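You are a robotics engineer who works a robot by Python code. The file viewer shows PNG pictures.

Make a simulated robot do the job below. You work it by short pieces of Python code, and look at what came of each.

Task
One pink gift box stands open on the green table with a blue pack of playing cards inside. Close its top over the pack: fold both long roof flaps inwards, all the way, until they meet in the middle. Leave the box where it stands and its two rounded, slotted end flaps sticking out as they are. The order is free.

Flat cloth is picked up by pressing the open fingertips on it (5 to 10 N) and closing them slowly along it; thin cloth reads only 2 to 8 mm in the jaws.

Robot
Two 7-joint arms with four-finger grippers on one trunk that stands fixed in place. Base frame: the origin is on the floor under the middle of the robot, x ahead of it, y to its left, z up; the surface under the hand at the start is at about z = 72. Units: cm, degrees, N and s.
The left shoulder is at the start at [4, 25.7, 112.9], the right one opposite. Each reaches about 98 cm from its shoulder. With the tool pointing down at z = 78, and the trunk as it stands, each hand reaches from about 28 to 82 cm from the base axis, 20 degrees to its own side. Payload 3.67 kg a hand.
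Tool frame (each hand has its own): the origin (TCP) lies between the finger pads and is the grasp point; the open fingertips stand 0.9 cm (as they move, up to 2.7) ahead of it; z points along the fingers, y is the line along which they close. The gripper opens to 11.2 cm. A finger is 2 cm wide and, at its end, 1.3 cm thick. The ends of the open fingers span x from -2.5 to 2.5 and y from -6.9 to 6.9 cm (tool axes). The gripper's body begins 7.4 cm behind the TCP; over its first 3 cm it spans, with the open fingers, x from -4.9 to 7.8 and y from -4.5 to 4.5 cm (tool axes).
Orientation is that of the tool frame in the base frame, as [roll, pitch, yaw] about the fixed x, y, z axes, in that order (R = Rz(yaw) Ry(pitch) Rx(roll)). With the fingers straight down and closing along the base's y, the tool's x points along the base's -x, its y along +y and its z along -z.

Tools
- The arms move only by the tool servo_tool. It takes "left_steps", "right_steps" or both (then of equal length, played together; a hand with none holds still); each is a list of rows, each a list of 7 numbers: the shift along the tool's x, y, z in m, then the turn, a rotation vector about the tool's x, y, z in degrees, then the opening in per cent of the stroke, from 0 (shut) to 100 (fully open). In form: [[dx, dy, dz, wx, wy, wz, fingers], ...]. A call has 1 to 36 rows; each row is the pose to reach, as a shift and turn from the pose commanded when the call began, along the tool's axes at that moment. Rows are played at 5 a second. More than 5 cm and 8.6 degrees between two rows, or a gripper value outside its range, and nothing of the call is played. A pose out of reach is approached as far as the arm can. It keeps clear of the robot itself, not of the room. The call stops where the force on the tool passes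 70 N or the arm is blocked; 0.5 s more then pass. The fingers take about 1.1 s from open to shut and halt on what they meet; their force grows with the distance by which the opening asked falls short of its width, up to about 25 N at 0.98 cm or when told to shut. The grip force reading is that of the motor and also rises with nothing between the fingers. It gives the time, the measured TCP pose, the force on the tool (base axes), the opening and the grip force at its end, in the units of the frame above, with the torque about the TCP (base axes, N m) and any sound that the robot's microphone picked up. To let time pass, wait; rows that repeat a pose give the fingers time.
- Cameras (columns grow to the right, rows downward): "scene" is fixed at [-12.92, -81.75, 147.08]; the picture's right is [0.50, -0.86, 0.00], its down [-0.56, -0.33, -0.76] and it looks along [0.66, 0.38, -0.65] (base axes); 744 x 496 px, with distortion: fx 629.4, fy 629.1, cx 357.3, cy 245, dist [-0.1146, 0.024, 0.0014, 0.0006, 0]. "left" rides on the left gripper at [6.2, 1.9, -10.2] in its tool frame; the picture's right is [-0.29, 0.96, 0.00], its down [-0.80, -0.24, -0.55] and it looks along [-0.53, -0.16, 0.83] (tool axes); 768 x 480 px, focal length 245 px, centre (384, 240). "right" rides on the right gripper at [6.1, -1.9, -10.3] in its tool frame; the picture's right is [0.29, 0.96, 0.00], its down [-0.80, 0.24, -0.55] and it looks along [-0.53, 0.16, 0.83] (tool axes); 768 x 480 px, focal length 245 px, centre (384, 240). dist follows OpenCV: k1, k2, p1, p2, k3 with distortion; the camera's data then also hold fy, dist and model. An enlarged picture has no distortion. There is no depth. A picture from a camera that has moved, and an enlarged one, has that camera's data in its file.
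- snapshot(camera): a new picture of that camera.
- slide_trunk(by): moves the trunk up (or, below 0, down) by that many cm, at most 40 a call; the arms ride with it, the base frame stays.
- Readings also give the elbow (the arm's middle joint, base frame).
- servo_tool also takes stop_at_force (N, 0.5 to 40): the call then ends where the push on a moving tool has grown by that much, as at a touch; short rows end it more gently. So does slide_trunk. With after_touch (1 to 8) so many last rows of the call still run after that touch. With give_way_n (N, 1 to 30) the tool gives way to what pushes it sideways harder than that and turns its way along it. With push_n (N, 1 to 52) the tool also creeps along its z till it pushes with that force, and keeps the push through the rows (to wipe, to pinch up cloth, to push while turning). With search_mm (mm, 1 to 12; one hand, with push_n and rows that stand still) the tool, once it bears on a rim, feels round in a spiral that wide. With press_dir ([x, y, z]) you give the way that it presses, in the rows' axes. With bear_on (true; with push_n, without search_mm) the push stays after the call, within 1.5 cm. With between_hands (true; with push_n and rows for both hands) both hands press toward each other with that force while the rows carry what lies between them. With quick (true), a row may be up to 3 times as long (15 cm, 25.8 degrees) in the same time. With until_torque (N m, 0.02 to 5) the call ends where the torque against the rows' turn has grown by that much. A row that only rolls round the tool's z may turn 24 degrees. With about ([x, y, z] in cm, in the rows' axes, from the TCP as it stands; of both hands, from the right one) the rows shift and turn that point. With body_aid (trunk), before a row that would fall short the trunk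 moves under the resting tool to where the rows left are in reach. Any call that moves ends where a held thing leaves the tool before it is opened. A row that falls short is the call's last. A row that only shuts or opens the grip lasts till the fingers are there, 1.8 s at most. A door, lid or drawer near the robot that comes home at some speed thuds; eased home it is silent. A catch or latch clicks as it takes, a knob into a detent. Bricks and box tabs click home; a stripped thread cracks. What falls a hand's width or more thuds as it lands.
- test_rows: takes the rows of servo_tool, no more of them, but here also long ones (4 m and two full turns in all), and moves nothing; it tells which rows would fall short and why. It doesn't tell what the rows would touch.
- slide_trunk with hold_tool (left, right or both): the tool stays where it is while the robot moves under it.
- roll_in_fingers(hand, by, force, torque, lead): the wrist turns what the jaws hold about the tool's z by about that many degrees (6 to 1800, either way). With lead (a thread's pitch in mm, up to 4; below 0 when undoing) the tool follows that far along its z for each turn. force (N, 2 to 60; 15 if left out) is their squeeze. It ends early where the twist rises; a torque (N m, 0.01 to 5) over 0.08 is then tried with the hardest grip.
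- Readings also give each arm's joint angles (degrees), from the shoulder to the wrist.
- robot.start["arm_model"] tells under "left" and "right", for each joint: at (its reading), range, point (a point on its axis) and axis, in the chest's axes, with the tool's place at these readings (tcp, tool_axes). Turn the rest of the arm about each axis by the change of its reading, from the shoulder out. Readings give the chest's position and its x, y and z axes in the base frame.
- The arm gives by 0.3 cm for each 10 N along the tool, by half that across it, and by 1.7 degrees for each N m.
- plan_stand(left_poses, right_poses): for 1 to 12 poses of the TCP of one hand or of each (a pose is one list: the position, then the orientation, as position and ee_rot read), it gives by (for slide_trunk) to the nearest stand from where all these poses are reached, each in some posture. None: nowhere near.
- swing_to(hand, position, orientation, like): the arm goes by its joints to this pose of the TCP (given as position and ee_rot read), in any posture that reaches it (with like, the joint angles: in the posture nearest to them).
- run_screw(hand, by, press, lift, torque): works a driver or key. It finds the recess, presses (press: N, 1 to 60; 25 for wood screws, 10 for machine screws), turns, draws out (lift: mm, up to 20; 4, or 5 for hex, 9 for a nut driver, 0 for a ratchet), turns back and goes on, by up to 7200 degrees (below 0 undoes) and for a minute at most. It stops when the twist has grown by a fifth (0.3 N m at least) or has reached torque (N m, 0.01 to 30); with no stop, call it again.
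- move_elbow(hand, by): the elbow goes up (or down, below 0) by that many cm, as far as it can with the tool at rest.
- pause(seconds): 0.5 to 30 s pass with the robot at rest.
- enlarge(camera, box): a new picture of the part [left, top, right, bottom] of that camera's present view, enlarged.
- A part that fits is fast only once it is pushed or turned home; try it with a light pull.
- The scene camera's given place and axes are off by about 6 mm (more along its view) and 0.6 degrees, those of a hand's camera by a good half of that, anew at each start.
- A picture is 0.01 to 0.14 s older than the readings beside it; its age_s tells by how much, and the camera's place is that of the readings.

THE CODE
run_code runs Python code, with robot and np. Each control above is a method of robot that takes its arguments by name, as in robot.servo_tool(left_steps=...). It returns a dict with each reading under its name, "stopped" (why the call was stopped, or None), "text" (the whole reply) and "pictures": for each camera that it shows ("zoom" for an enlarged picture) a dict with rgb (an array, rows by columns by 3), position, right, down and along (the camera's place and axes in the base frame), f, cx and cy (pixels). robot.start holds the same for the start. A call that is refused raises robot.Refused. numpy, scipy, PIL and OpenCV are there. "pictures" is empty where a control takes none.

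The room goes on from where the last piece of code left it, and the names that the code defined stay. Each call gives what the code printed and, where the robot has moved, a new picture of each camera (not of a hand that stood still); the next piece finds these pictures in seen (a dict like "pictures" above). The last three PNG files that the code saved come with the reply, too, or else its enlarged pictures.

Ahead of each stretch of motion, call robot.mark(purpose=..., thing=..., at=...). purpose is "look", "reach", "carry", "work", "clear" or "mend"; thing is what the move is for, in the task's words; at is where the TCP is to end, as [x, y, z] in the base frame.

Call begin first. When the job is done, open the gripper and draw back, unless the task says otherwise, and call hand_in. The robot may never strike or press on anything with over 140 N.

Request:
begin()

```text
The code runs in /workdir/runs/start0.
clock: 0.0
left_position: [50.8, -0.93, 103.68]
left_ee_rot: [180.0, -0.1, -180.0]
left_force: [-0.4, -0.1, -0.4]
left_torque: [-0.04, 0.02, 0.03]
left_gripper_width: 11.2
left_grasp_force: 0.2
left_joint angles: [95.1, 22.3, -78.0, 96.7, -83.7, 103.2, -104.4]
left_elbow: [37.66, 36.21, 116.46]
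right_position: [44.34, -54.55, 108.58]
right_ee_rot: [-180.0, 0.0, 180.0]
right_force: [0.5, 0.2, -0.7]
right_torque: [0.0, 0.0, 0.0]
right_gripper_width: 11.19
right_grasp_force: 0.0
right_joint angles: [13.5, 106.4, -0.1, 102.2, 108.7, -99.6, 11.8]
right_elbow: [4.84, -59.42, 123.58]
trunk travel left (down, up): [-24.9, 26.5]
chest position: [0.51, -0.2, 112.75]
chest axes: [[1.0, 0.0002, -0.004], [-0.0002, 1.0, 0.0021], [0.004, -0.0021, 1.0]]
at 0 s; pictures: scene, right, left
```

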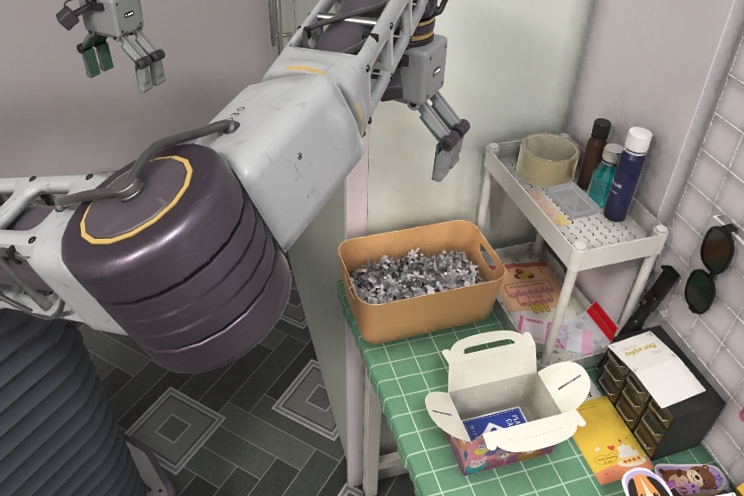

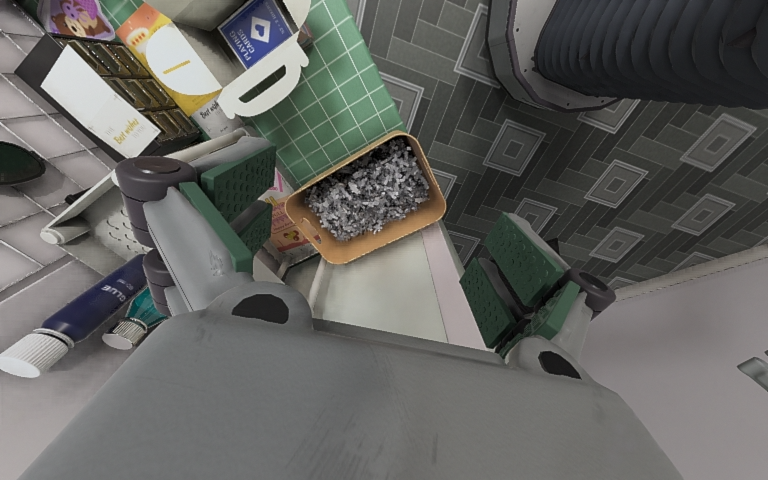

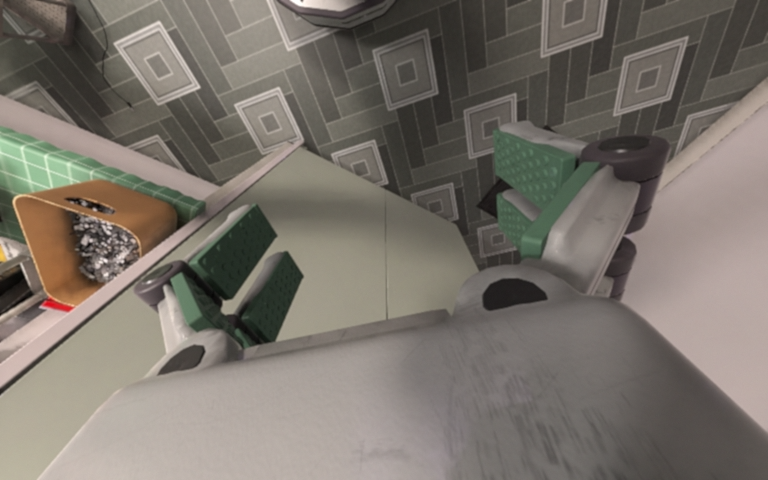

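```python
from PIL import Image
print(robot.start.keys())
for k,p in robot.start['pictures'].items():
    print(k,{a:b for a,b in p.items() if a!='rgb'})
print(robot.start['arm_model'])
z=robot.enlarge(camera='scene',box=[405,310,615,490])
zs=z['pictures']['zoom']; print({a:b for a,b in zs.items() if a!='rgb'}, zs['rgb'].shape)
z=robot.enlarge(camera='right',box=[130,0,350,140])
zr=z['pictures']['zoom']; print({a:b for a,b in zr.items() if a!='rgb'}, zr['rgb'].shape)
```

```text
dict_keys(['stopped', 'text', 'clock', 'left_position', 'left_ee_rot', 'left_force', 'left_torque', 'left_gripper_width', 'left_grasp_force', 'left_joint angles', 'left_elbow', 'right_position', 'right_ee_rot', 'right_force', 'right_torque', 'right_gripper_width', 'right_grasp_force', 'right_joint angles', 'right_elbow', 'trunk travel left (down, up)', 'chest position', 'chest axes', 'pictures', 'arm_model'])
scene {'position': array([-12.92, -81.75, 147.08]), 'right': array([ 0.5019, -0.8649,  0.    ]), 'down': array([-0.5618, -0.326 , -0.7604]), 'along': array([ 0.6577,  0.3816, -0.6495]), 'f': 629.4, 'cx': 357.3, 'cy': 245.0, 'fy': 629.1, 'dist': array([-0.1146,  0.024 ,  0.0014,  0.0006,  0.    ]), 'model': 'radial', 'age_s': 0.036}
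right {'position': array([ 38.  , -56.41, 118.88]), 'right': array([-0.2875,  0.9578,  0.0014]), 'down': array([0.7973, 0.2385, 0.5544]), 'along': array([ 0.5307,  0.1605, -0.8323]), 'f': 245.4, 'cx': 384.0, 'cy': 240.0, 'age_s': 0.022}
left {'position': array([ 44.69,   0.9 , 113.72]), 'right': array([ 2.881e-01,  9.576e-01, -1.000e-04]), 'down': array([ 0.7978, -0.24  ,  0.553 ]), 'along': array([ 0.5295, -0.1594, -0.8332]), 'f': 245.4, 'cx': 384.0, 'cy': 240.0, 'age_s': 0.036}
{'left': {'at': [95.06, 22.29, -77.96, 96.68, -83.73, 103.17, -104.4], 'range': [[-66.0, 170.0], [-23.0, 147.0], [-147.0, 147.0], [2.0, 144.0], [-164.0, 164.0], [-115.0, 115.0], [-172.0, 172.0]], 'point': [[3.55, 18.34, 0.07], [3.55, 25.89, 0.05], [13.26, 29.89, 0.94], [37.06, 36.3, 3.81], [43.23, 25.13, 7.14], [49.77, -0.47, 13.45], [49.81, -0.49, 7.95]], 'axis': [[0.0, -1.0, 0.0021], [-0.0921, 0.0021, 0.9957], [-0.9213, -0.3795, -0.0844], [0.1689, -0.1951, -0.9661], [-0.2407, 0.9424, -0.2323], [0.9685, 0.2488, 0.006], [-0.007, 0.003, 1.0]], 'slides': [False, False, False, False, False, False, False], 'tcp': [49.93, -0.54, -8.7], 'tool_axes': [[-1.0, -0.0002, -0.007], [-0.0002, 1.0, -0.003], [0.007, -0.003, -1.0]]}, 'right': {'at': [13.54, 106.35, -0.1, 102.23, 108.66, -99.59, 11.82], 'range': [[-66.0, 170.0], [-23.0, 147.0], [-147.0, 147.0], [2.0, 144.0], [-164.0, 164.0], [-115.0, 115.0], [-172.0, 172.0]], 'point': [[3.55, -17.87, 0.14], [3.55, -25.42, 0.16], [2.84, -35.53, 3.06], [4.34, -59.13, 10.6], [17.11, -59.56, 13.84], [43.3, -54.04, 18.53], [43.34, -54.06, 13.03]], 'axis': [[0.0, -1.0, 0.0021], [-0.9713, -0.0005, -0.2379], [-0.067, -0.959, 0.2754], [-0.2266, 0.2835, 0.9318], [0.9638, 0.2031, 0.1726], [0.2054, -0.9787, 0.0043], [0.0069, -0.003, -1.0]], 'slides': [False, False, False, False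, False, False, False], 'tcp': [43.45, -54.11, -3.62], 'tool_axes': [[-1.0, -0.0006, -0.0069], [-0.0006, 1.0, -0.003], [0.0069, -0.003, -1.0]]}}
{'position': array([-12.92, -81.75, 147.08]), 'right': array([ 0.5019, -0.8649,  0.    ]), 'down': array([-0.5618, -0.326 , -0.7604]), 'along': array([ 0.6577,  0.3816, -0.6495]), 'f': 1670.7, 'cx': -45.6, 'cy': -173.0, 'age_s': 0.036} (500, 744, 3)
{'position': array([ 38.  , -56.41, 118.88]), 'right': array([-0.2875,  0.9578,  0.0014]), 'down': array([0.7973, 0.2385, 0.5544]), 'along': array([ 0.5307,  0.1605, -0.8323]), 'f': 841.5, 'cx': 877.7, 'cy': 822.9, 'age_s': 0.022} (480, 768, 3)
at 0 s; pictures: 002_zoom.png, 003_zoom.png
```

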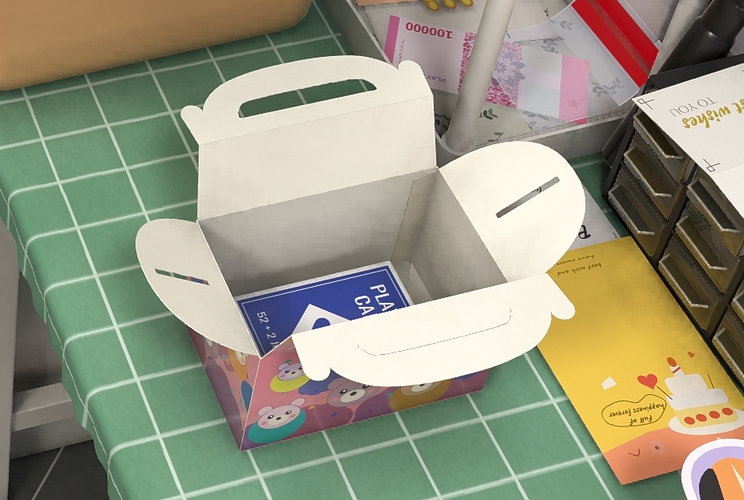

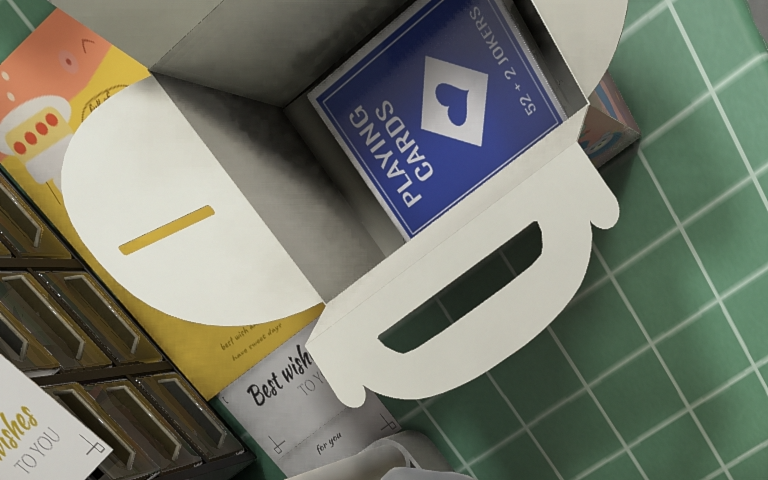

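```python
import cv2
from scipy.spatial.transform import Rotation as Rot
def ray(p,uv):
    u,v=uv
    if 'dist' in p and p.get('dist') is not None:
        K=np.array([[p['f'],0,p['cx']],[0,p.get('fy',p['f']),p['cy']],[0,0,1]])
        x,y=cv2.undistortPoints(np.array([[[u,v]]],float),K,np.array(p['dist']))[0,0]
    else:
        x=(u-p['cx'])/p['f']; y=(v-p['cy'])/p['f']
    d=x*np.array(p['right'])+y*np.array(p['down'])+np.array(p['along'])
    return np.array(p['position'],float),d/np.linalg.norm(d)
def tri(*obs):
    A=np.zeros((3,3));b=np.zeros(3);rs=[]
    for p,uv in obs:
        o,d=ray(p,uv);M=np.eye(3)-np.outer(d,d);A+=M;b+=M@o;rs.append((o,M))
    X=np.linalg.solve(A,b)
    return X,[round(float(np.linalg.norm(M@(X-o))),2) for o,M in rs]
def onz(p,uv,z):
    o,d=ray(p,uv);return o+d*(z-o[2])/d[2]
def proj(p,X):
    X=np.atleast_2d(X)-p['position']
    c=np.stack([X@p['right'],X@p['down'],X@p['along']],1)
    if p.get('dist') is not None:
        K=np.array([[p['f'],0,p['cx']],[0,p.get('fy',p['f']),p['cy']],[0,0,1]])
        return cv2.projectPoints(c,np.zeros(3),np.zeros(3),K,np.array(p['dist']))[0][:,0]
    return np.stack([p['f']*c[:,0]/c[:,2]+p['cx'],p['f']*c[:,1]/c[:,2]+p['cy']],1)
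np.set_printoptions(precision=2,suppress=True)
pairs={'rim far-left(-x,+y)':((198,221),(589,103)),
'rim far-right(+x,+y)':((438,168),(325,305)),
'rim near-right(+x,-y)':((510,283),(151,70)),
'crease far-left':((199,143),(578,143)),
'crease far-right':((433,95),(306,346)),
'ear L':((187,106),(609,228)),
'ear R':((410,61),(355,407)),
'slot +x outer':((558,179),(120,250)),
'slot +x inner':((497,214),(214,209)),
'bottom -x,+y':((189,334),(640,135)),
'pack +x +y':((390,261),(407,243)),
}
for k,(a,b) in pairs.items(): print(k,*tri((zs,a),(zr,b)))
z=robot.enlarge(camera='scene',box=[415,380,535,485]); zs2=z['pictures']['zoom']
z=robot.enlarge(camera='scene',box=[490,350,610,470]); zs3=z['pictures']['zoom']
z=robot.enlarge(camera='scene',box=[330,100,744,496]); zs4=z['pictures']['zoom']
```

```text
rim far-left(-x,+y) [ 36.23 -67.39  79.31] [0.32, 0.32]
rim far-right(+x,+y) [ 45.34 -76.61  79.52] [0.47, 0.47]
rim near-right(+x,-y) [ 39.69 -81.59  80.34] [0.35, 0.35]
crease far-left [ 37.51 -66.47  83.36] [0.33, 0.33]
crease far-right [ 46.13 -75.29  83.53] [0.43, 0.43]
ear L [ 39.45 -65.12  83.34] [0.46, 0.46]
ear R [ 47.7  -73.61  83.58] [0.47, 0.47]
slot +x outer [ 45.1  -81.98  82.44] [0.45, 0.45]
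slot +x inner [ 43.21 -79.95  80.42] [0.37, 0.37]
bottom -x,+y [ 36.32 -67.82  69.67] [0.3, 0.3]
pack +x +y [ 42.94 -75.92  74.  ] [0.48, 0.48]
at 0 s; pictures: 004_zoom.png, 005_zoom.png, 006_zoom.png
```

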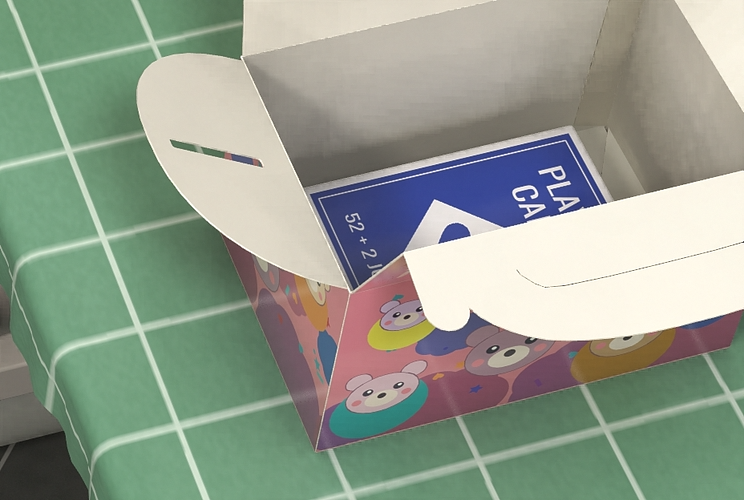

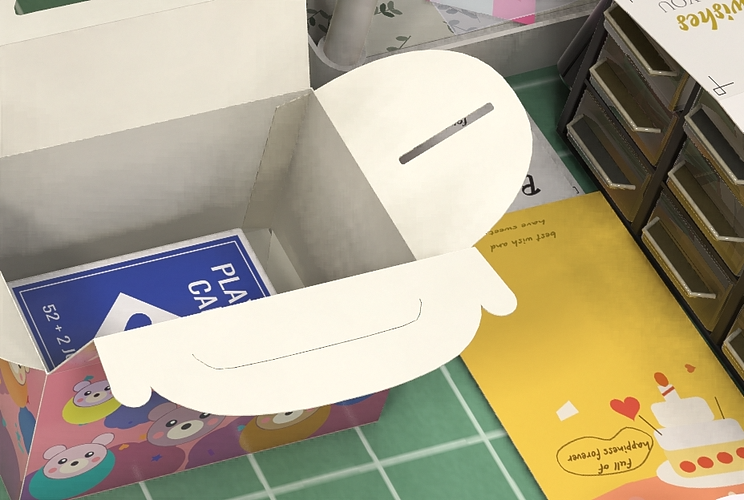

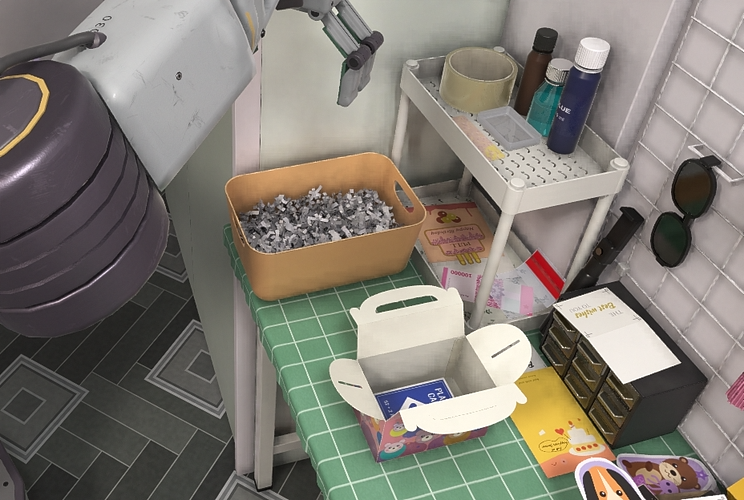

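```python
S0=robot.start['pictures']['scene'];R0=robot.start['pictures']['right']
for k,uv in {'fl':(198,221),'fr':(438,168),'nl':(261,358)}.items(): print(k,onz(zs,uv,80))
for k,uv in {'bot nl':(242,450),'bot nr':(483,390)}.items(): print(k,onz(zs,uv,72))
print('post foot',onz(zs4,(478,320),75))
for z_ in (92,95,98): print('rack top',z_,onz(zs4,(517,183),z_),onz(zs4,(411,63),z_),onz(zs4,(620,162),z_))
print('basket bottom',onz(zs4,(265,298),72),onz(zs4,(405,270),72))
print('drawers',onz(zs4,(612,447),72),onz(zs4,(680,423),72))
def Rdown(yaw):  # yaw: direction of tool y in base
    y=np.array([np.cos(np.radians(yaw)),np.sin(np.radians(yaw)),0]);z=np.array([0,0,-1.]);return np.stack([np.cross(y,z),y,z],1)
cur_p=np.array(robot.start['right_position'],float);cur_R=Rot.from_euler('xyz',robot.start['right_ee_rot'],degrees=True).as_matrix()
def rows_for(poses):
    rows=[]
    for p,R,g in poses:
        d=cur_R.T@(np.array(p)-cur_p)/100; w=Rot.from_matrix(cur_R.T@R).as_rotvec(degrees=True)
        rows.append([*map(float,d),*map(float,w),float(g)])
    return rows
def interp(p0,R0_,g0,p1,R1,g1,n,smooth=True):
    rv=Rot.from_matrix(R0_.T@R1).as_rotvec();out=[]
    for i in range(1,n+1):
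        s=i/n
        if smooth: s=s*s*(3-2*s)
        out.append((np.array(p0)+(np.array(p1)-p0)*s,R0_@Rot.from_rotvec(rv*s).as_matrix(),g0+(g1-g0)*s))
    return out
C=np.array([37.6,-74.6,0]);U=np.array([.707,-.707,0]);W=np.array([.707,.707,0]);Z=np.array([0,0,1.])
P1=C+4.5*W+93*Z
path=interp(cur_p,cur_R,100,P1,Rdown(45),100,12)
print(P1,robot.test_rows(right_steps=rows_for(path+[(C+4.5*W+83*Z,Rdown(45),100),(C-6*W+83*Z,Rdown(45),100)]))['text'])
```

```text
fl [ 35.51 -67.29  80.  ]
fr [ 44.46 -76.36  80.  ]
nl [ 30.08 -72.77  80.  ]
bot nl [ 30.1  -72.81  72.  ]
bot nr [ 39.07 -81.91  72.  ]
post foot [ 51.85 -76.55  75.  ]
rack top 92 [ 58.02 -75.7   92.  ] [ 76.3  -56.16  92.  ] [ 67.82 -85.08  92.  ]
rack top 95 [ 54.16 -76.03  95.  ] [ 71.44 -57.55  95.  ] [ 63.43 -84.9   95.  ]
rack top 98 [ 50.29 -76.36  98.  ] [ 66.58 -58.95  98.  ] [ 59.03 -84.72  98.  ]
basket bottom [ 44.17 -51.22  72.  ] [ 58.01 -65.21  72.  ]
drawers [ 44.64 -94.23  72.  ] [  51.54 -100.28   72.  ]
[ 40.78 -71.42  93.  ] every row is in reach
at 0 s; pictures: scene
```

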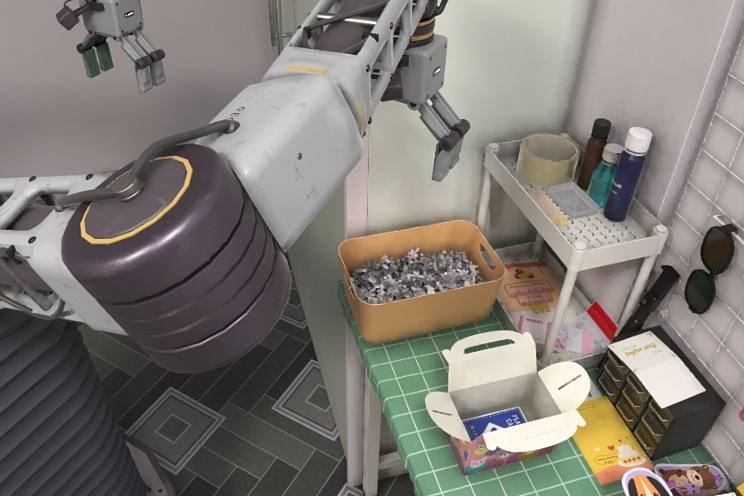

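```python
C=np.array([37.4,-74.6,0])
def go(poses,**kw):
    global cur_p,cur_R,cur_g,last
    r=robot.servo_tool(right_steps=rows_for(poses),**kw);last=r
    if r['stopped'] is None:
        cur_p,cur_R,cur_g=np.array(poses[-1][0],float),poses[-1][1],poses[-1][2]
    else:
        cur_p=np.array(r['right_position'],float);cur_R=Rot.from_euler('xyz',r['right_ee_rot'],degrees=True).as_matrix()
    print({k:r[k] for k in r if k.startswith('right') or k in('stopped','clock')})
    return r
P1=C+5*W+91*Z
robot.mark(purpose='reach',thing='far long roof flap of the gift box',at=list(map(float,P1)))
r=go(interp(cur_p,cur_R,100,P1,Rdown(45),100,12))
```

```text
{'stopped': None, 'clock': 3.6, 'right_position': [40.63, -70.95, 91.27], 'right_ee_rot': [-179.9, 0.1, 135.0], 'right_force': [0.0, -0.2, 0.1], 'right_torque': [-0.01, -0.02, 0.02], 'right_gripper_width': 11.19, 'right_grasp_force': 0.1, 'right_joint angles': [25.3, 107.8, -40.0, 90.1, 106.3, -76.6, 33.6], 'right_elbow': [2.48, -59.94, 121.86], "right joints allow a turn about the tool's z of": [140.0, -200.0]}
at 4 s; pictures: scene, right
```

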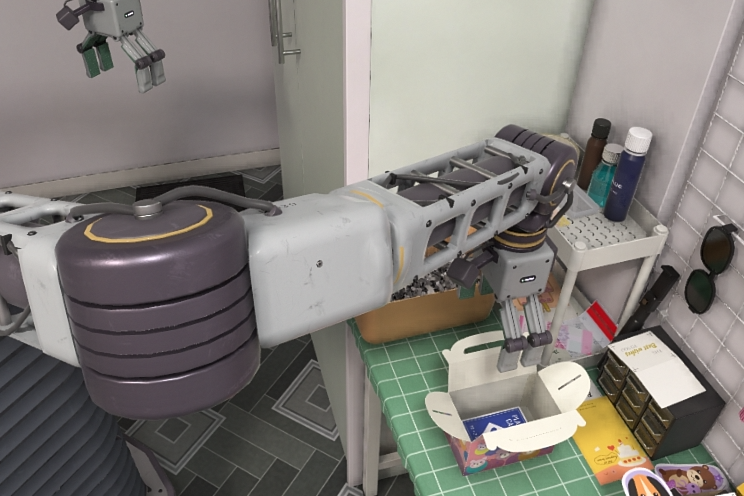

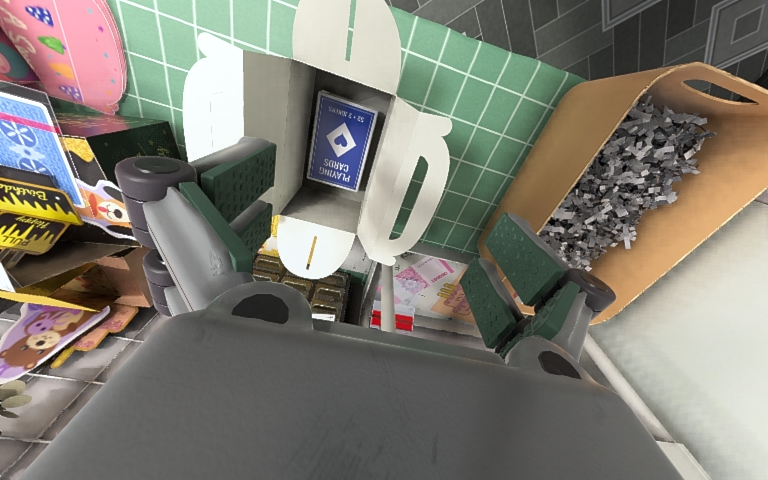

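```python
R1=seen['right'];S1=seen['scene'];pose1=(np.array(r['right_position']),Rot.from_euler('xyz',r['right_ee_rot'],degrees=True).as_matrix())
a1=robot.enlarge(camera='right',box=[170,0,470,188])['pictures']['zoom']
a2=robot.enlarge(camera='right',box=[200,120,500,308])['pictures']['zoom']
a3=robot.enlarge(camera='scene',box=[420,240,600,400])['pictures']['zoom']
```

```text
at 4 s; pictures: 011_zoom.png, 012_zoom.png, 013_zoom.png
```

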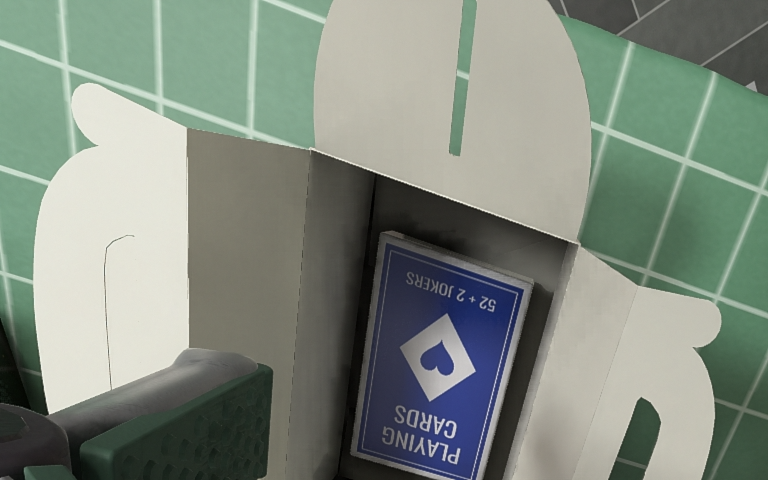

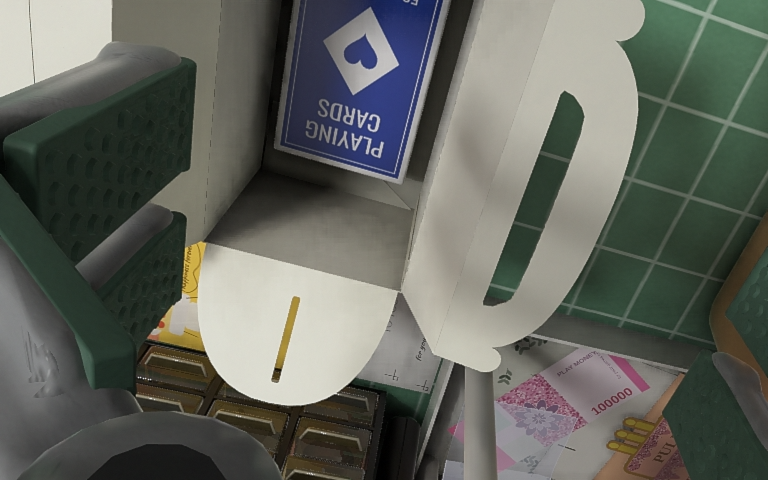

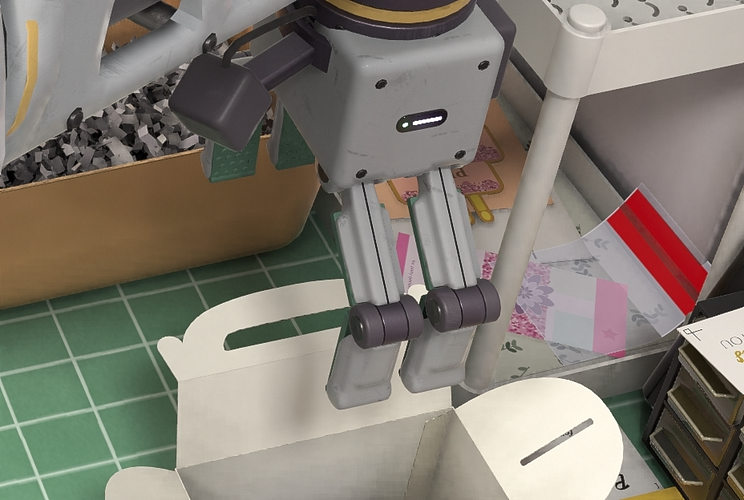

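```python
from scipy.optimize import least_squares
def corr(p,e):
    B=np.stack([p['right'],p['down'],p['along']],1); B2=B@Rot.from_rotvec(np.radians(e[3:6])).as_matrix()
    q=dict(p);q['position']=np.array(p['position'])+B@e[:3];q['right'],q['down'],q['along']=B2.T;return q
def bp(x,u,w,z):
    a=np.radians(x[2]);return np.array([x[0]+u*np.cos(a)-w*np.sin(a),x[1]+u*np.sin(a)+w*np.cos(a),z])
# x: cx cy yaw L W zt zr r angA angB Lc
def pt(x,k,su,sw):
    L,Wd,zt,zr_,rr=x[3:8]
    if k=='bot': return bp(x,su*L/2,sw*Wd/2,zt)
    if k=='rim': return bp(x,su*L/2,sw*Wd/2,zr_)
    a=np.radians(x[8] if sw>0 else x[9])
    if k=='cr': return bp(x,su*x[10]/2,sw*(Wd/2+rr*np.sin(a)),zr_+rr*np.cos(a))
obs=[('s',zs,'rim',-1,1,(198,221)),('s',zs,'rim',1,1,(438,168)),('s',zs,'rim',-1,-1,(261,358)),('s',zs,'bot',-1,-1,(242,450)),('s',zs,'bot',1,-1,(483,390)),
('s',zs,'cr',-1,1,(199,143)),('s',zs,'cr',1,1,(433,95)),('s',zs2,'cr',-1,-1,(405,252)),('s',zs3,'cr',1,-1,(478,247)),
('h',zr,'rim',-1,1,(589,103)),('h',zr,'rim',1,1,(325,305)),('h',zr,'rim',1,-1,(151,70)),('h',zr,'cr',-1,1,(578,143)),('h',zr,'cr',1,1,(306,346)),
('h',a1,'rim',-1,1,(579,244)),('h',a1,'rim',-1,-1,(311,149)),('h',a1,'cr',-1,1,(638,286)),('h',a1,'cr',-1,-1,(187,127)),
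('h',a2,'rim',1,1,(401,292)),('h',a2,'rim',1,-1,(204,241)),('h',a2,'cr',1,1,(435,355))]
def res(v):
    x=v[:11];es=v[11:17];eh=v[17:23];o=[]
    for c,p,k,su,sw,uv in obs:
        o+=list((proj(corr(p,es if c=='s' else eh),pt(x,k,su,sw))[0]-uv)/1.5)
    o+=list(es/np.array([.4,.4,.7,.4,.4,.4]))+list(eh/np.array([.25,.25,.35,.25,.25,.25]))
    return np.array(o)
v0=np.r_[37.4,-74.6,-45,12.7,7.7,72,80,4.3,20,20,12.5,np.zeros(12)]
s=least_squares(res,v0);bx=s.x[:11];es=s.x[11:17];eh=s.x[17:]
print(bx,es,eh);print(s.fun)
C=np.array([bx[0],bx[1],0]);a=np.radians(bx[2]);U=np.array([np.cos(a),np.sin(a),0]);W=np.array([-np.sin(a),np.cos(a),0])
def B(X): return np.array([(X-C)@U,(X-C)@W,X[2]])
cs=lambda p:corr(p,es);ch=lambda p:corr(p,eh)
for k,o in {'holeA -u':[(ch(zr),(536,221)),(ch(a1),(641,397)),(cs(zs),(241,117))],
 'holeA +u':[(ch(zr),(378,338)),(ch(a2),(484,304)),(cs(zs),(378,89))],
 'notchA -u':[(ch(zr),(591,222)),(ch(a1),(693,347)),(cs(zs),(202,109))],
 'notchA +u':[(ch(zr),(363,386)),(ch(a2),(493,347)),(cs(zs),(397,68))],
 'notchB -u':[(ch(a1),(98,146)),(cs(zs2),(470,309))],
 'cutB -u':[(ch(a1),(134,236)),(cs(zs2),(517,270))],
 'slot -u in':[(ch(a1),(455,155)),(cs(zs2),(262,163))],
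 'slot +u in':[(ch(a2),(296,297)),(cs(zs3),(401,162)),(ch(zr),(214,209))],
 'slot +u out':[(ch(a2),(275,382)),(cs(zs3),(492,105)),(ch(zr),(120,250))],
 }.items():
    X,e=tri(*o);print(k,B(X),e)
```

```text
[ 38.11 -74.91 -45.22  12.92   7.81  72.09  80.04   4.21  21.17  20.54
  12.37] [ 0.02  0.11 -0.16  0.44  0.38 -0.03] [-0.06  0.03 -0.01  0.22  0.1  -0.07]
[ 0.18 -0.05  0.68 -0.61  0.17  0.23 -0.63  0.31 -0.42 -0.6   0.74  0.86
  1.11 -0.58 -0.51  0.42 -0.51 -0.24 -0.33 -0.23  1.35 -0.68 -0.67  0.66
 -0.55 -0.56  0.38  0.86  0.15  0.24  0.12 -0.35  1.09  0.53 -0.24  0.26
 -0.2  -0.55 -0.54 -0.17 -0.85 -0.4   0.06  0.28 -0.23  1.09  0.94 -0.08
 -0.26  0.12 -0.02  0.88  0.39 -0.29]
holeA -u [-3.67  6.44 84.04] [0.03, 0.03, 0.0]
holeA +u [ 3.64  6.45 83.97] [0.04, 0.03, 0.02]
notchA -u [-5.31  7.31 84.08] [0.04, 0.06, 0.06]
notchA +u [ 5.14  7.32 84.15] [0.09, 0.04, 0.08]
notchB -u [-5.26 -7.28 83.99] [0.0, 0.0]
cutB -u [-3.66 -6.59 84.02] [0.01, 0.01]
slot -u in [-7.5   0.03 80.72] [0.02, 0.02]
slot +u in [ 7.43  0.   80.75] [0.05, 0.04, 0.02]
slot +u out [10.19  0.   82.81] [0.04, 0.05, 0.05]
at 4 s; pictures: none, as the robot has not moved
```

```python
for uv in [(630,70),(637,110),(632,160),(615,210),(590,260),(560,305),(530,333)]: print('A edge',B(onz(ch(a2),uv,84.2)))
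for uv in [(60,168),(42,205),(34,260),(35,320),(42,385)]: print('B edge',B(onz(ch(a1),uv,84.05)))
for uv in [(583,118),(560,200),(515,295)]: print('A hole outer',B(onz(ch(a2),uv,84.1)))
def ontool(p,uv,pose,ax,val):
    o,d=ray(p,uv);o=pose[1].T@(o-pose[0]);d=pose[1].T@d;return o+d*(val-o[ax])/d[ax]
for uv in [(195,61),(190,168),(38,145),(186,215),(182,295)]: print('pad -',ontool(ch(a2),uv,pose1,1,-5.6))
for uv in [(503,213),(485,243),(475,256),(459,280),(557,283)]: print('pad +',ontool(ch(R1),uv,pose1,1,5.6))
print(B(pose1[0]))
for X in [(2.5,-6.9,.9),(-2.5,-6.9,.9),(2.5,5.6,.9)]: print(proj(cs(a3),pose1[0]+pose1[1]@np.array(X)))
a4=robot.enlarge(camera='right',box=[0,0,300,300])['pictures']['zoom']
a5=robot.enlarge(camera='right',box=[400,180,660,390])['pictures']['zoom']
```

```text
A edge [-4.75  7.87 84.2 ]
A edge [-3.84  8.51 84.2 ]
A edge [-2.49  8.99 84.2 ]
A edge [-0.91  9.17 84.2 ]
A edge [ 0.9   9.13 84.2 ]
A edge [ 2.77  8.85 84.2 ]
A edge [ 4.14  8.29 84.2 ]
B edge [-4.58 -8.12 84.05]
B edge [-3.69 -8.61 84.05]
B edge [-2.41 -8.94 84.05]
B edge [-0.95 -9.11 84.05]
B edge [ 0.74 -9.15 84.05]
A hole outer [-3.17  7.2  84.1 ]
A hole outer [-0.69  7.49 84.1 ]
A hole outer [ 2.9   7.32 84.1 ]
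pad - [ 2.66 -5.6   0.73]
pad - [ 0.69 -5.6   0.79]
pad - [ 2.8  -5.6  -3.81]
pad - [-0.27 -5.6   0.72]
pad - [-2.19 -5.6   0.75]
pad + [2.51 5.6  0.9 ]
pad + [0.64 5.6  0.82]
pad + [-0.4   5.6   0.96]
pad + [-2.4   5.6   1.02]
pad + [ 2.3  5.6 -4. ]
[-1.04  4.58 91.27]
[[342.34 415.35]]
[[465.45 387.48]]
[[212.36 182.55]]
at 4 s; pictures: 014_zoom.png, 015_zoom.png
```

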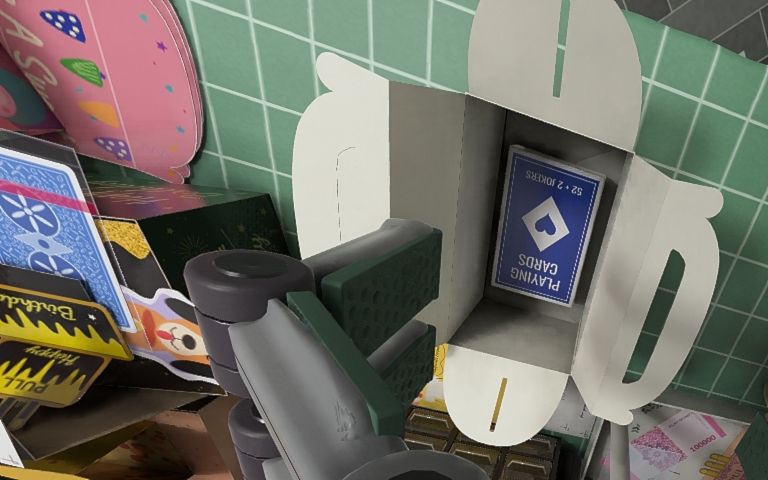

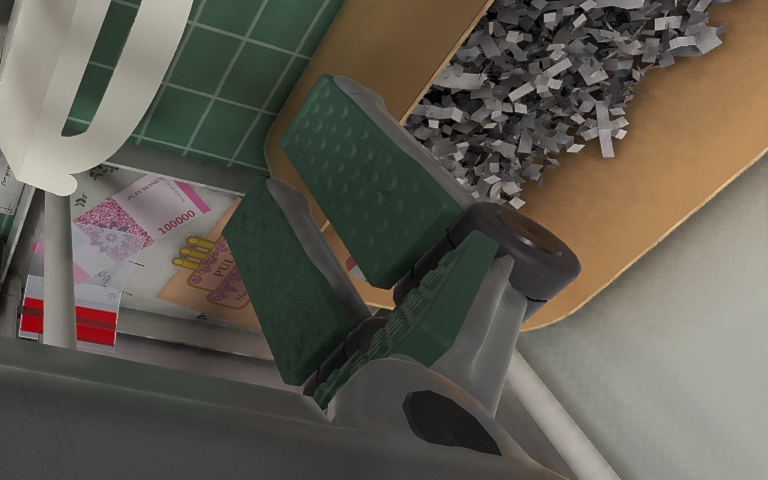

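```python
for uv in [(266,193),(290,255)]: print('dark box foot',B(onz(ch(a4),uv,72.1)))
for z_ in (78,80,82,84): print(z_,B(onz(ch(a4),(148,218),z_)),B(onz(ch(a4),(165,285),z_)),B(onz(ch(a4),(203,150),z_)))
for w in (-10,-12,-14,-16):
    print(w,[proj(cs(S1),C+w*W+u*U+z_*Z)[0] for u in(-2.5,2.5) for z_ in (81,86)])
print('basket',B(onz(cs(zs4),(265,298),72.1)),B(onz(cs(zs4),(405,270),72.1)))
print(B(tri((cs(S0),(352,296)),(ch(R0),(402,131)))[0]))
a6=robot.enlarge(camera='right',box=[0,70,210,260])['pictures']['zoom']
a7=robot.enlarge(camera='scene',box=[520,380,744,496])['pictures']['zoom']
```

```text
dark box foot [  3.42 -18.89  72.1 ]
dark box foot [  7.47 -17.92  72.1 ]
78 [  4.62 -21.15  78.  ] [  8.77 -21.44  78.  ] [  0.01 -17.32  78.  ]
80 [  3.61 -19.12  80.  ] [  7.4  -19.39  80.  ] [ -0.61 -15.62  80.  ]
82 [  2.6 -17.1  82. ] [  6.04 -17.34  82.  ] [ -1.23 -13.92  82.  ]
84 [  1.58 -15.07  84.  ] [  4.67 -15.29  84.  ] [ -1.85 -12.22  84.  ]
-10 [array([523.95, 473.63]), array([532.38, 450.25]), array([562.21, 462.99]), array([572.27, 439.44])]
-12 [array([531.54, 488.78]), array([540.54, 465.75]), array([570.34, 477.68]), array([581.02, 454.43])]
-14 [array([539.38, 504.45]), array([548.99, 481.82]), array([578.74, 492.86]), array([590.08, 469.97])]
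-16 [array([547.48, 520.67]), array([557.74, 498.49]), array([587.4 , 508.57]), array([599.44, 486.07])]
basket [-11.69  21.53  72.1 ] [ 8.16 21.51 72.1 ]
[-13.92  19.57  84.47]
at 4 s; pictures: 016_zoom.png, 017_zoom.png
```

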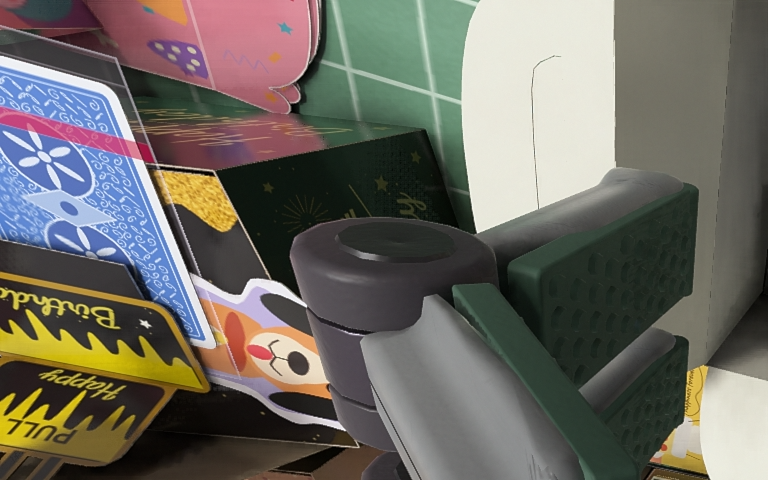

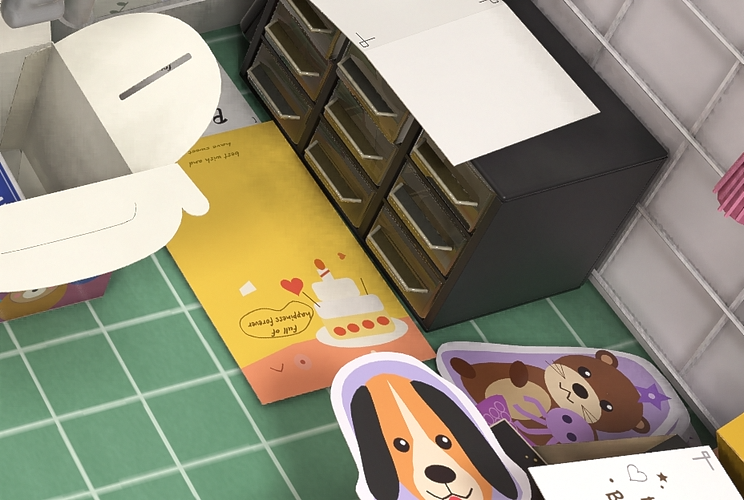

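```python
def Wp(u,w,z): return C+u*U+w*W+z*Z
RB=Rdown(bx[2]+90)
def sync():
    global cur_p,cur_R
    cur_p=np.array(last['right_position'],float);cur_R=Rot.from_euler('xyz',last['right_ee_rot'],degrees=True).as_matrix()
sync()
P2=Wp(0,4.1,83.5)
robot.mark(purpose='reach',thing='far long roof flap of the gift box',at=list(map(float,P2)))
r=go(interp(cur_p,cur_R,100,P2,RB,100,6))
print(B(np.array(r['right_position'])))
b1=robot.enlarge(camera='right',box=[150,40,650,380])['pictures']['zoom']
b2=robot.enlarge(camera='scene',box=[405,300,615,490])['pictures']['zoom']
```

```text
{'stopped': None, 'clock': 5.3, 'right_position': [41.1, -72.06, 83.14], 'right_ee_rot': [-179.9, -0.3, 134.9], 'right_force': [0.7, 0.5, 0.4], 'right_torque': [-0.01, 0.0, 0.0], 'right_gripper_width': 11.19, 'right_grasp_force': 0.0, 'right_joint angles': [22.3, 101.6, -43.0, 86.0, 102.7, -70.9, 32.6], 'right_elbow': [4.21, -60.48, 118.44], "right joints allow a turn about the tool's z of": [140.0, -200.0]}
[ 0.08  4.13 83.14]
at 5 s; pictures: scene, right, 019_zoom.png, 020_zoom.png
```

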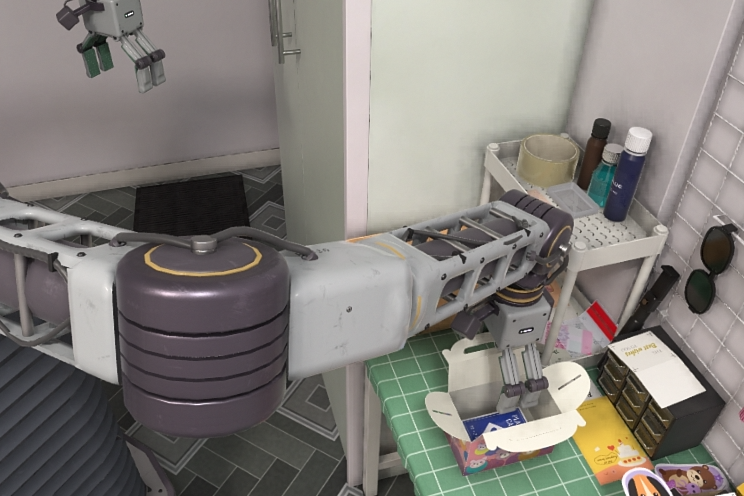

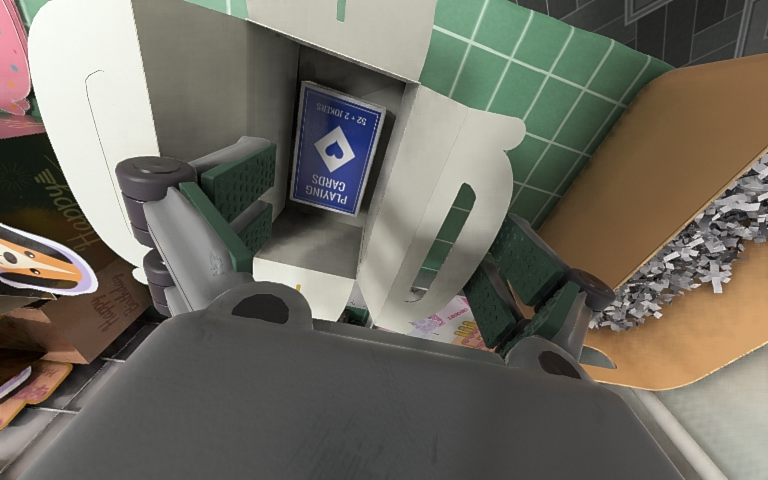

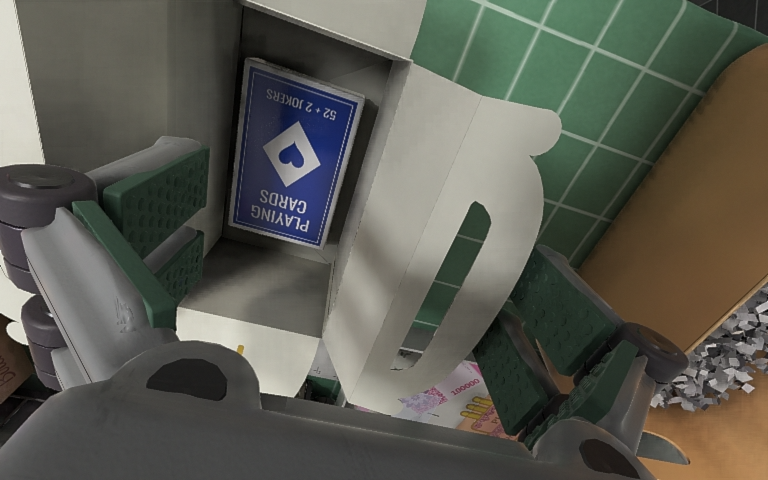

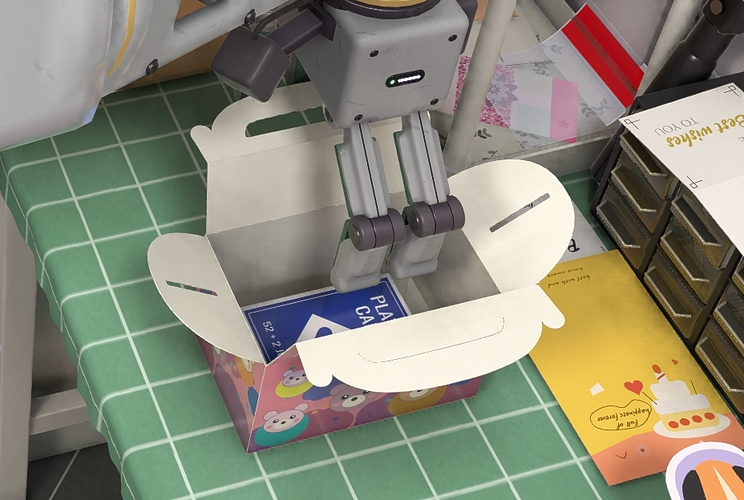

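```python
sn=robot.snapshot(camera='right');print(sn['text'])
Rs=Rot.from_euler('xyz',robot.start['right_ee_rot'],degrees=True).as_matrix()
camR=Rs.T@np.stack([R0['right'],R0['down'],R0['along']],1);camp=Rs.T@(R0['position']-np.array(robot.start['right_position']))
def pose_of(p):
    R=np.stack([p['right'],p['down'],p['along']],1)@camR.T;R=Rot.from_matrix(R).as_matrix();return p['position']-R@camp,R
print(B(pose_of(R1)[0]),B(pose_of(a1)[0]),B(pose_of(a6)[0]),B(P1),B(pose_of(sn['pictures']['right'])[0]))
HW=bx[4]/2;ZR=bx[6];RR=bx[7];RT=6.68;TH0=51.8
thc=TH0-21-np.degrees(np.arcsin(HW/RR));print('closed tip angle',thc)
def tip(th): return HW+RT*np.sin(np.radians(th)),ZR+RT*np.cos(np.radians(th))
for th in np.linspace(TH0,thc,13):
    w,z_=tip(th);ov=np.interp(th,[thc,-15,25,TH0],[1.6,1.1,1.0,1.7])
    print(round(th),round(w,2),round(z_,2),'tips z',round(z_-ov,2),'other finger',round(w-12.5,2),round(w-11.2,2))
print(proj(ch(b1),pt(bx,'rim',-1,1)),proj(ch(b1),pt(bx,'cr',-1,1)),proj(ch(b1),pt(bx,'rim',1,1)))
```

```text
taken
[-0.98  4.6  91.23] [-0.98  4.6  91.23] [-0.98  4.6  91.23] [-0.74  4.71 91.  ] [ 0.26  4.08 83.29]
closed tip angle -37.40497654374467
52 9.15 84.17 tips z 82.47 other finger -3.35 -2.05
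44 8.58 84.81 tips z 83.3 other finger -3.92 -2.62
37 7.92 85.37 tips z 84.06 other finger -4.58 -3.28
29 7.19 85.85 tips z 84.73 other finger -5.31 -4.01
22 6.41 86.23 tips z 85.22 other finger -6.09 -4.79
15 5.59 86.5 tips z 85.47 other finger -6.91 -5.61
7 4.74 86.66 tips z 85.62 other finger -7.76 -6.46
0 3.88 86.71 tips z 85.65 other finger -8.62 -7.32
-8 3.01 86.66 tips z 85.57 other finger -9.49 -8.19
-15 2.16 86.48 tips z 85.38 other finger -10.34 -9.04
-23 1.34 86.2 tips z 84.94 other finger -11.16 -9.86
-30 0.57 85.82 tips z 84.39 other finger -11.93 -10.63
-37 -0.15 85.34 tips z 83.74 other finger -12.65 -11.35
[[415.19  57.8 ]] [[489.44  92.77]] [[323.6  338.44]]
at 5 s; pictures: none, as the robot has not moved
```

```python
sync()
def poseA(th):
    w,z_=tip(th);ov=np.interp(th,[thc-20,thc,-15,25,TH0],[1.8,1.6,1.1,1.0,1.6])
    return (Wp(0,w-5.6,z_-ov+0.9),RB,100)
robot.mark(purpose='work',thing='far long roof flap of the gift box',at=list(map(float,poseA(thc)[0])))
r=go([poseA(t) for t in np.linspace(TH0,0,11)])
print(B(np.array(r['right_position'])),B(poseA(0)[0]))
b1=robot.enlarge(camera='right',box=[200,20,700,360])['pictures']['zoom']
b2=robot.enlarge(camera='scene',box=[405,300,615,490])['pictures']['zoom']
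```

```text
{'stopped': None, 'clock': 7.9, 'right_position': [36.88, -76.17, 86.68], 'right_ee_rot': [180.0, -0.2, 134.9], 'right_force': [0.9, -0.9, 0.7], 'right_torque': [0.02, -0.01, -0.02], 'right_gripper_width': 11.19, 'right_grasp_force': 0.1, 'right_joint angles': [25.1, 108.8, -49.2, 84.7, 110.2, -69.8, 24.6], 'right_elbow': [1.85, -59.74, 122.08], "right joints allow a turn about the tool's z of": [170.0, -190.0]}
[ 0.03 -1.76 86.68] [ 0.   -1.7  86.55]
at 8 s; pictures: scene, right, 024_zoom.png, 025_zoom.png
```

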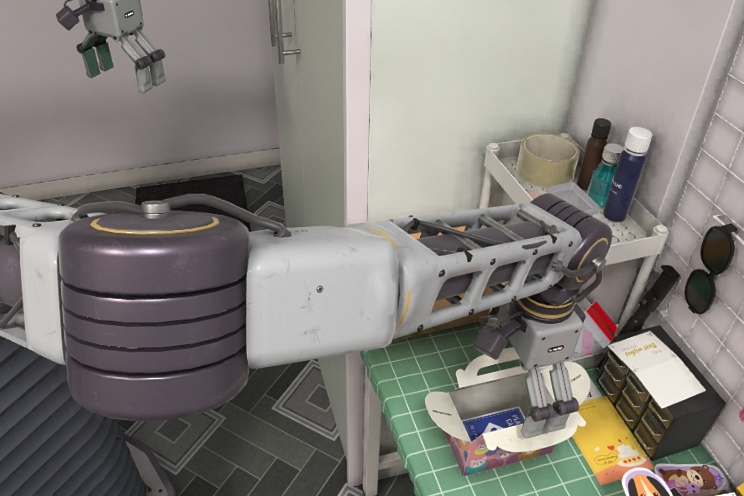

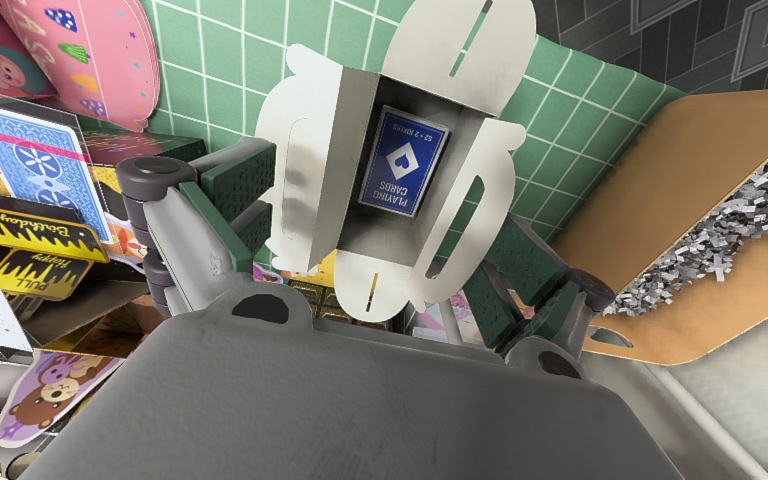

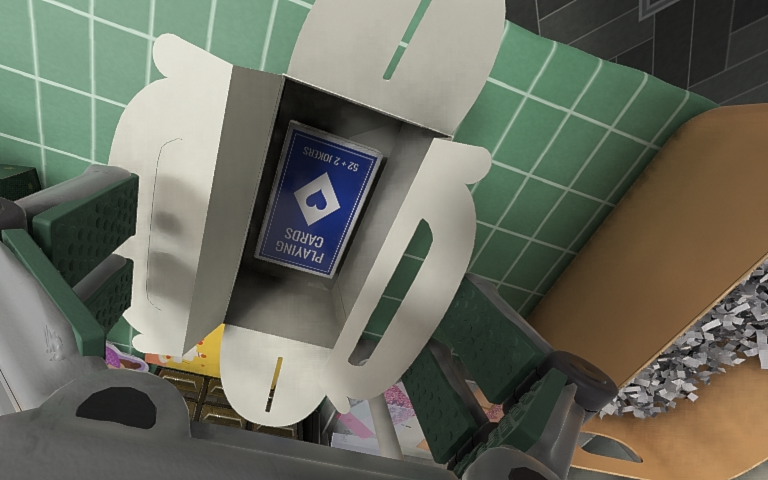

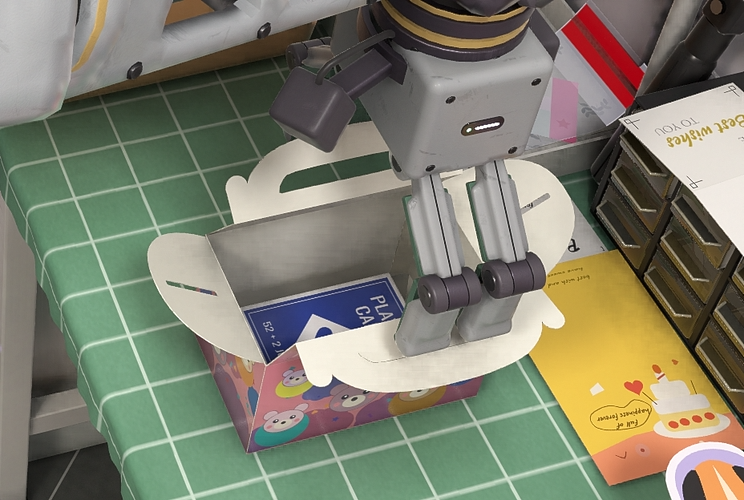

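```python
def flap_ang(X,sw):
    b=B(X);return np.degrees(np.arctan2(sw*b[1]-HW,b[2]-ZR)),np.hypot(sw*b[1]-HW,b[2]-ZR)
for k,o in {'crease':[(ch(b1),(434,139)),(cs(b2),(234,224))],'notch':[(ch(b1),(469,186)),(cs(b2),(247,181))],'rim':[(ch(b1),(453,137)),(cs(b2),(207,236))]}.items():
    X,e=tri(*o);print(k,B(X),e,flap_ang(X,1))
print(flap_ang(Wp(0,7.31,84.1),1))
```

```text
crease [-6.18  1.68 83.57] [0.12, 0.12] (np.float64(-32.1510956974527), np.float64(4.180671606669142))
notch [-5.24  2.89 85.14] [0.09, 0.09] (np.float64(-11.277670653749798), np.float64(5.200670133357538))
rim [-6.44  3.8  80.  ] [0.06, 0.06] (np.float64(-107.71038999343239), np.float64(0.10858746142576463))
(np.float64(39.95415947257258), np.float64(5.302856135677324))
at 8 s; pictures: none, as the robot has not moved
```

```python
r=go([poseA(t) for t in np.linspace(0,thc-3,10)[1:]])
print(B(np.array(r['right_position'])),B(poseA(thc-3)[0]))
b1=robot.enlarge(camera='right',box=[200,20,700,360])['pictures']['zoom']
b2=robot.enlarge(camera='scene',box=[405,300,615,490])['pictures']['zoom']
```

```text
{'stopped': None, 'clock': 10.0, 'right_position': [33.75, -79.14, 84.43], 'right_ee_rot': [179.7, 0.3, 134.8], 'right_force': [0.5, -0.3, 0.1], 'right_torque': [-0.03, 0.01, -0.02], 'right_gripper_width': 11.19, 'right_grasp_force': 0.1, 'right_joint angles': [26.2, 109.9, -56.1, 82.2, 113.7, -65.3, 18.6], 'right_elbow': [1.61, -59.65, 122.18], "right joints allow a turn about the tool's z of": [160.0, -190.0]}
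[-0.07 -6.08 84.43] [-0.   -6.03 84.39]
at 10 s; pictures: scene, right, 028_zoom.png, 029_zoom.png
```

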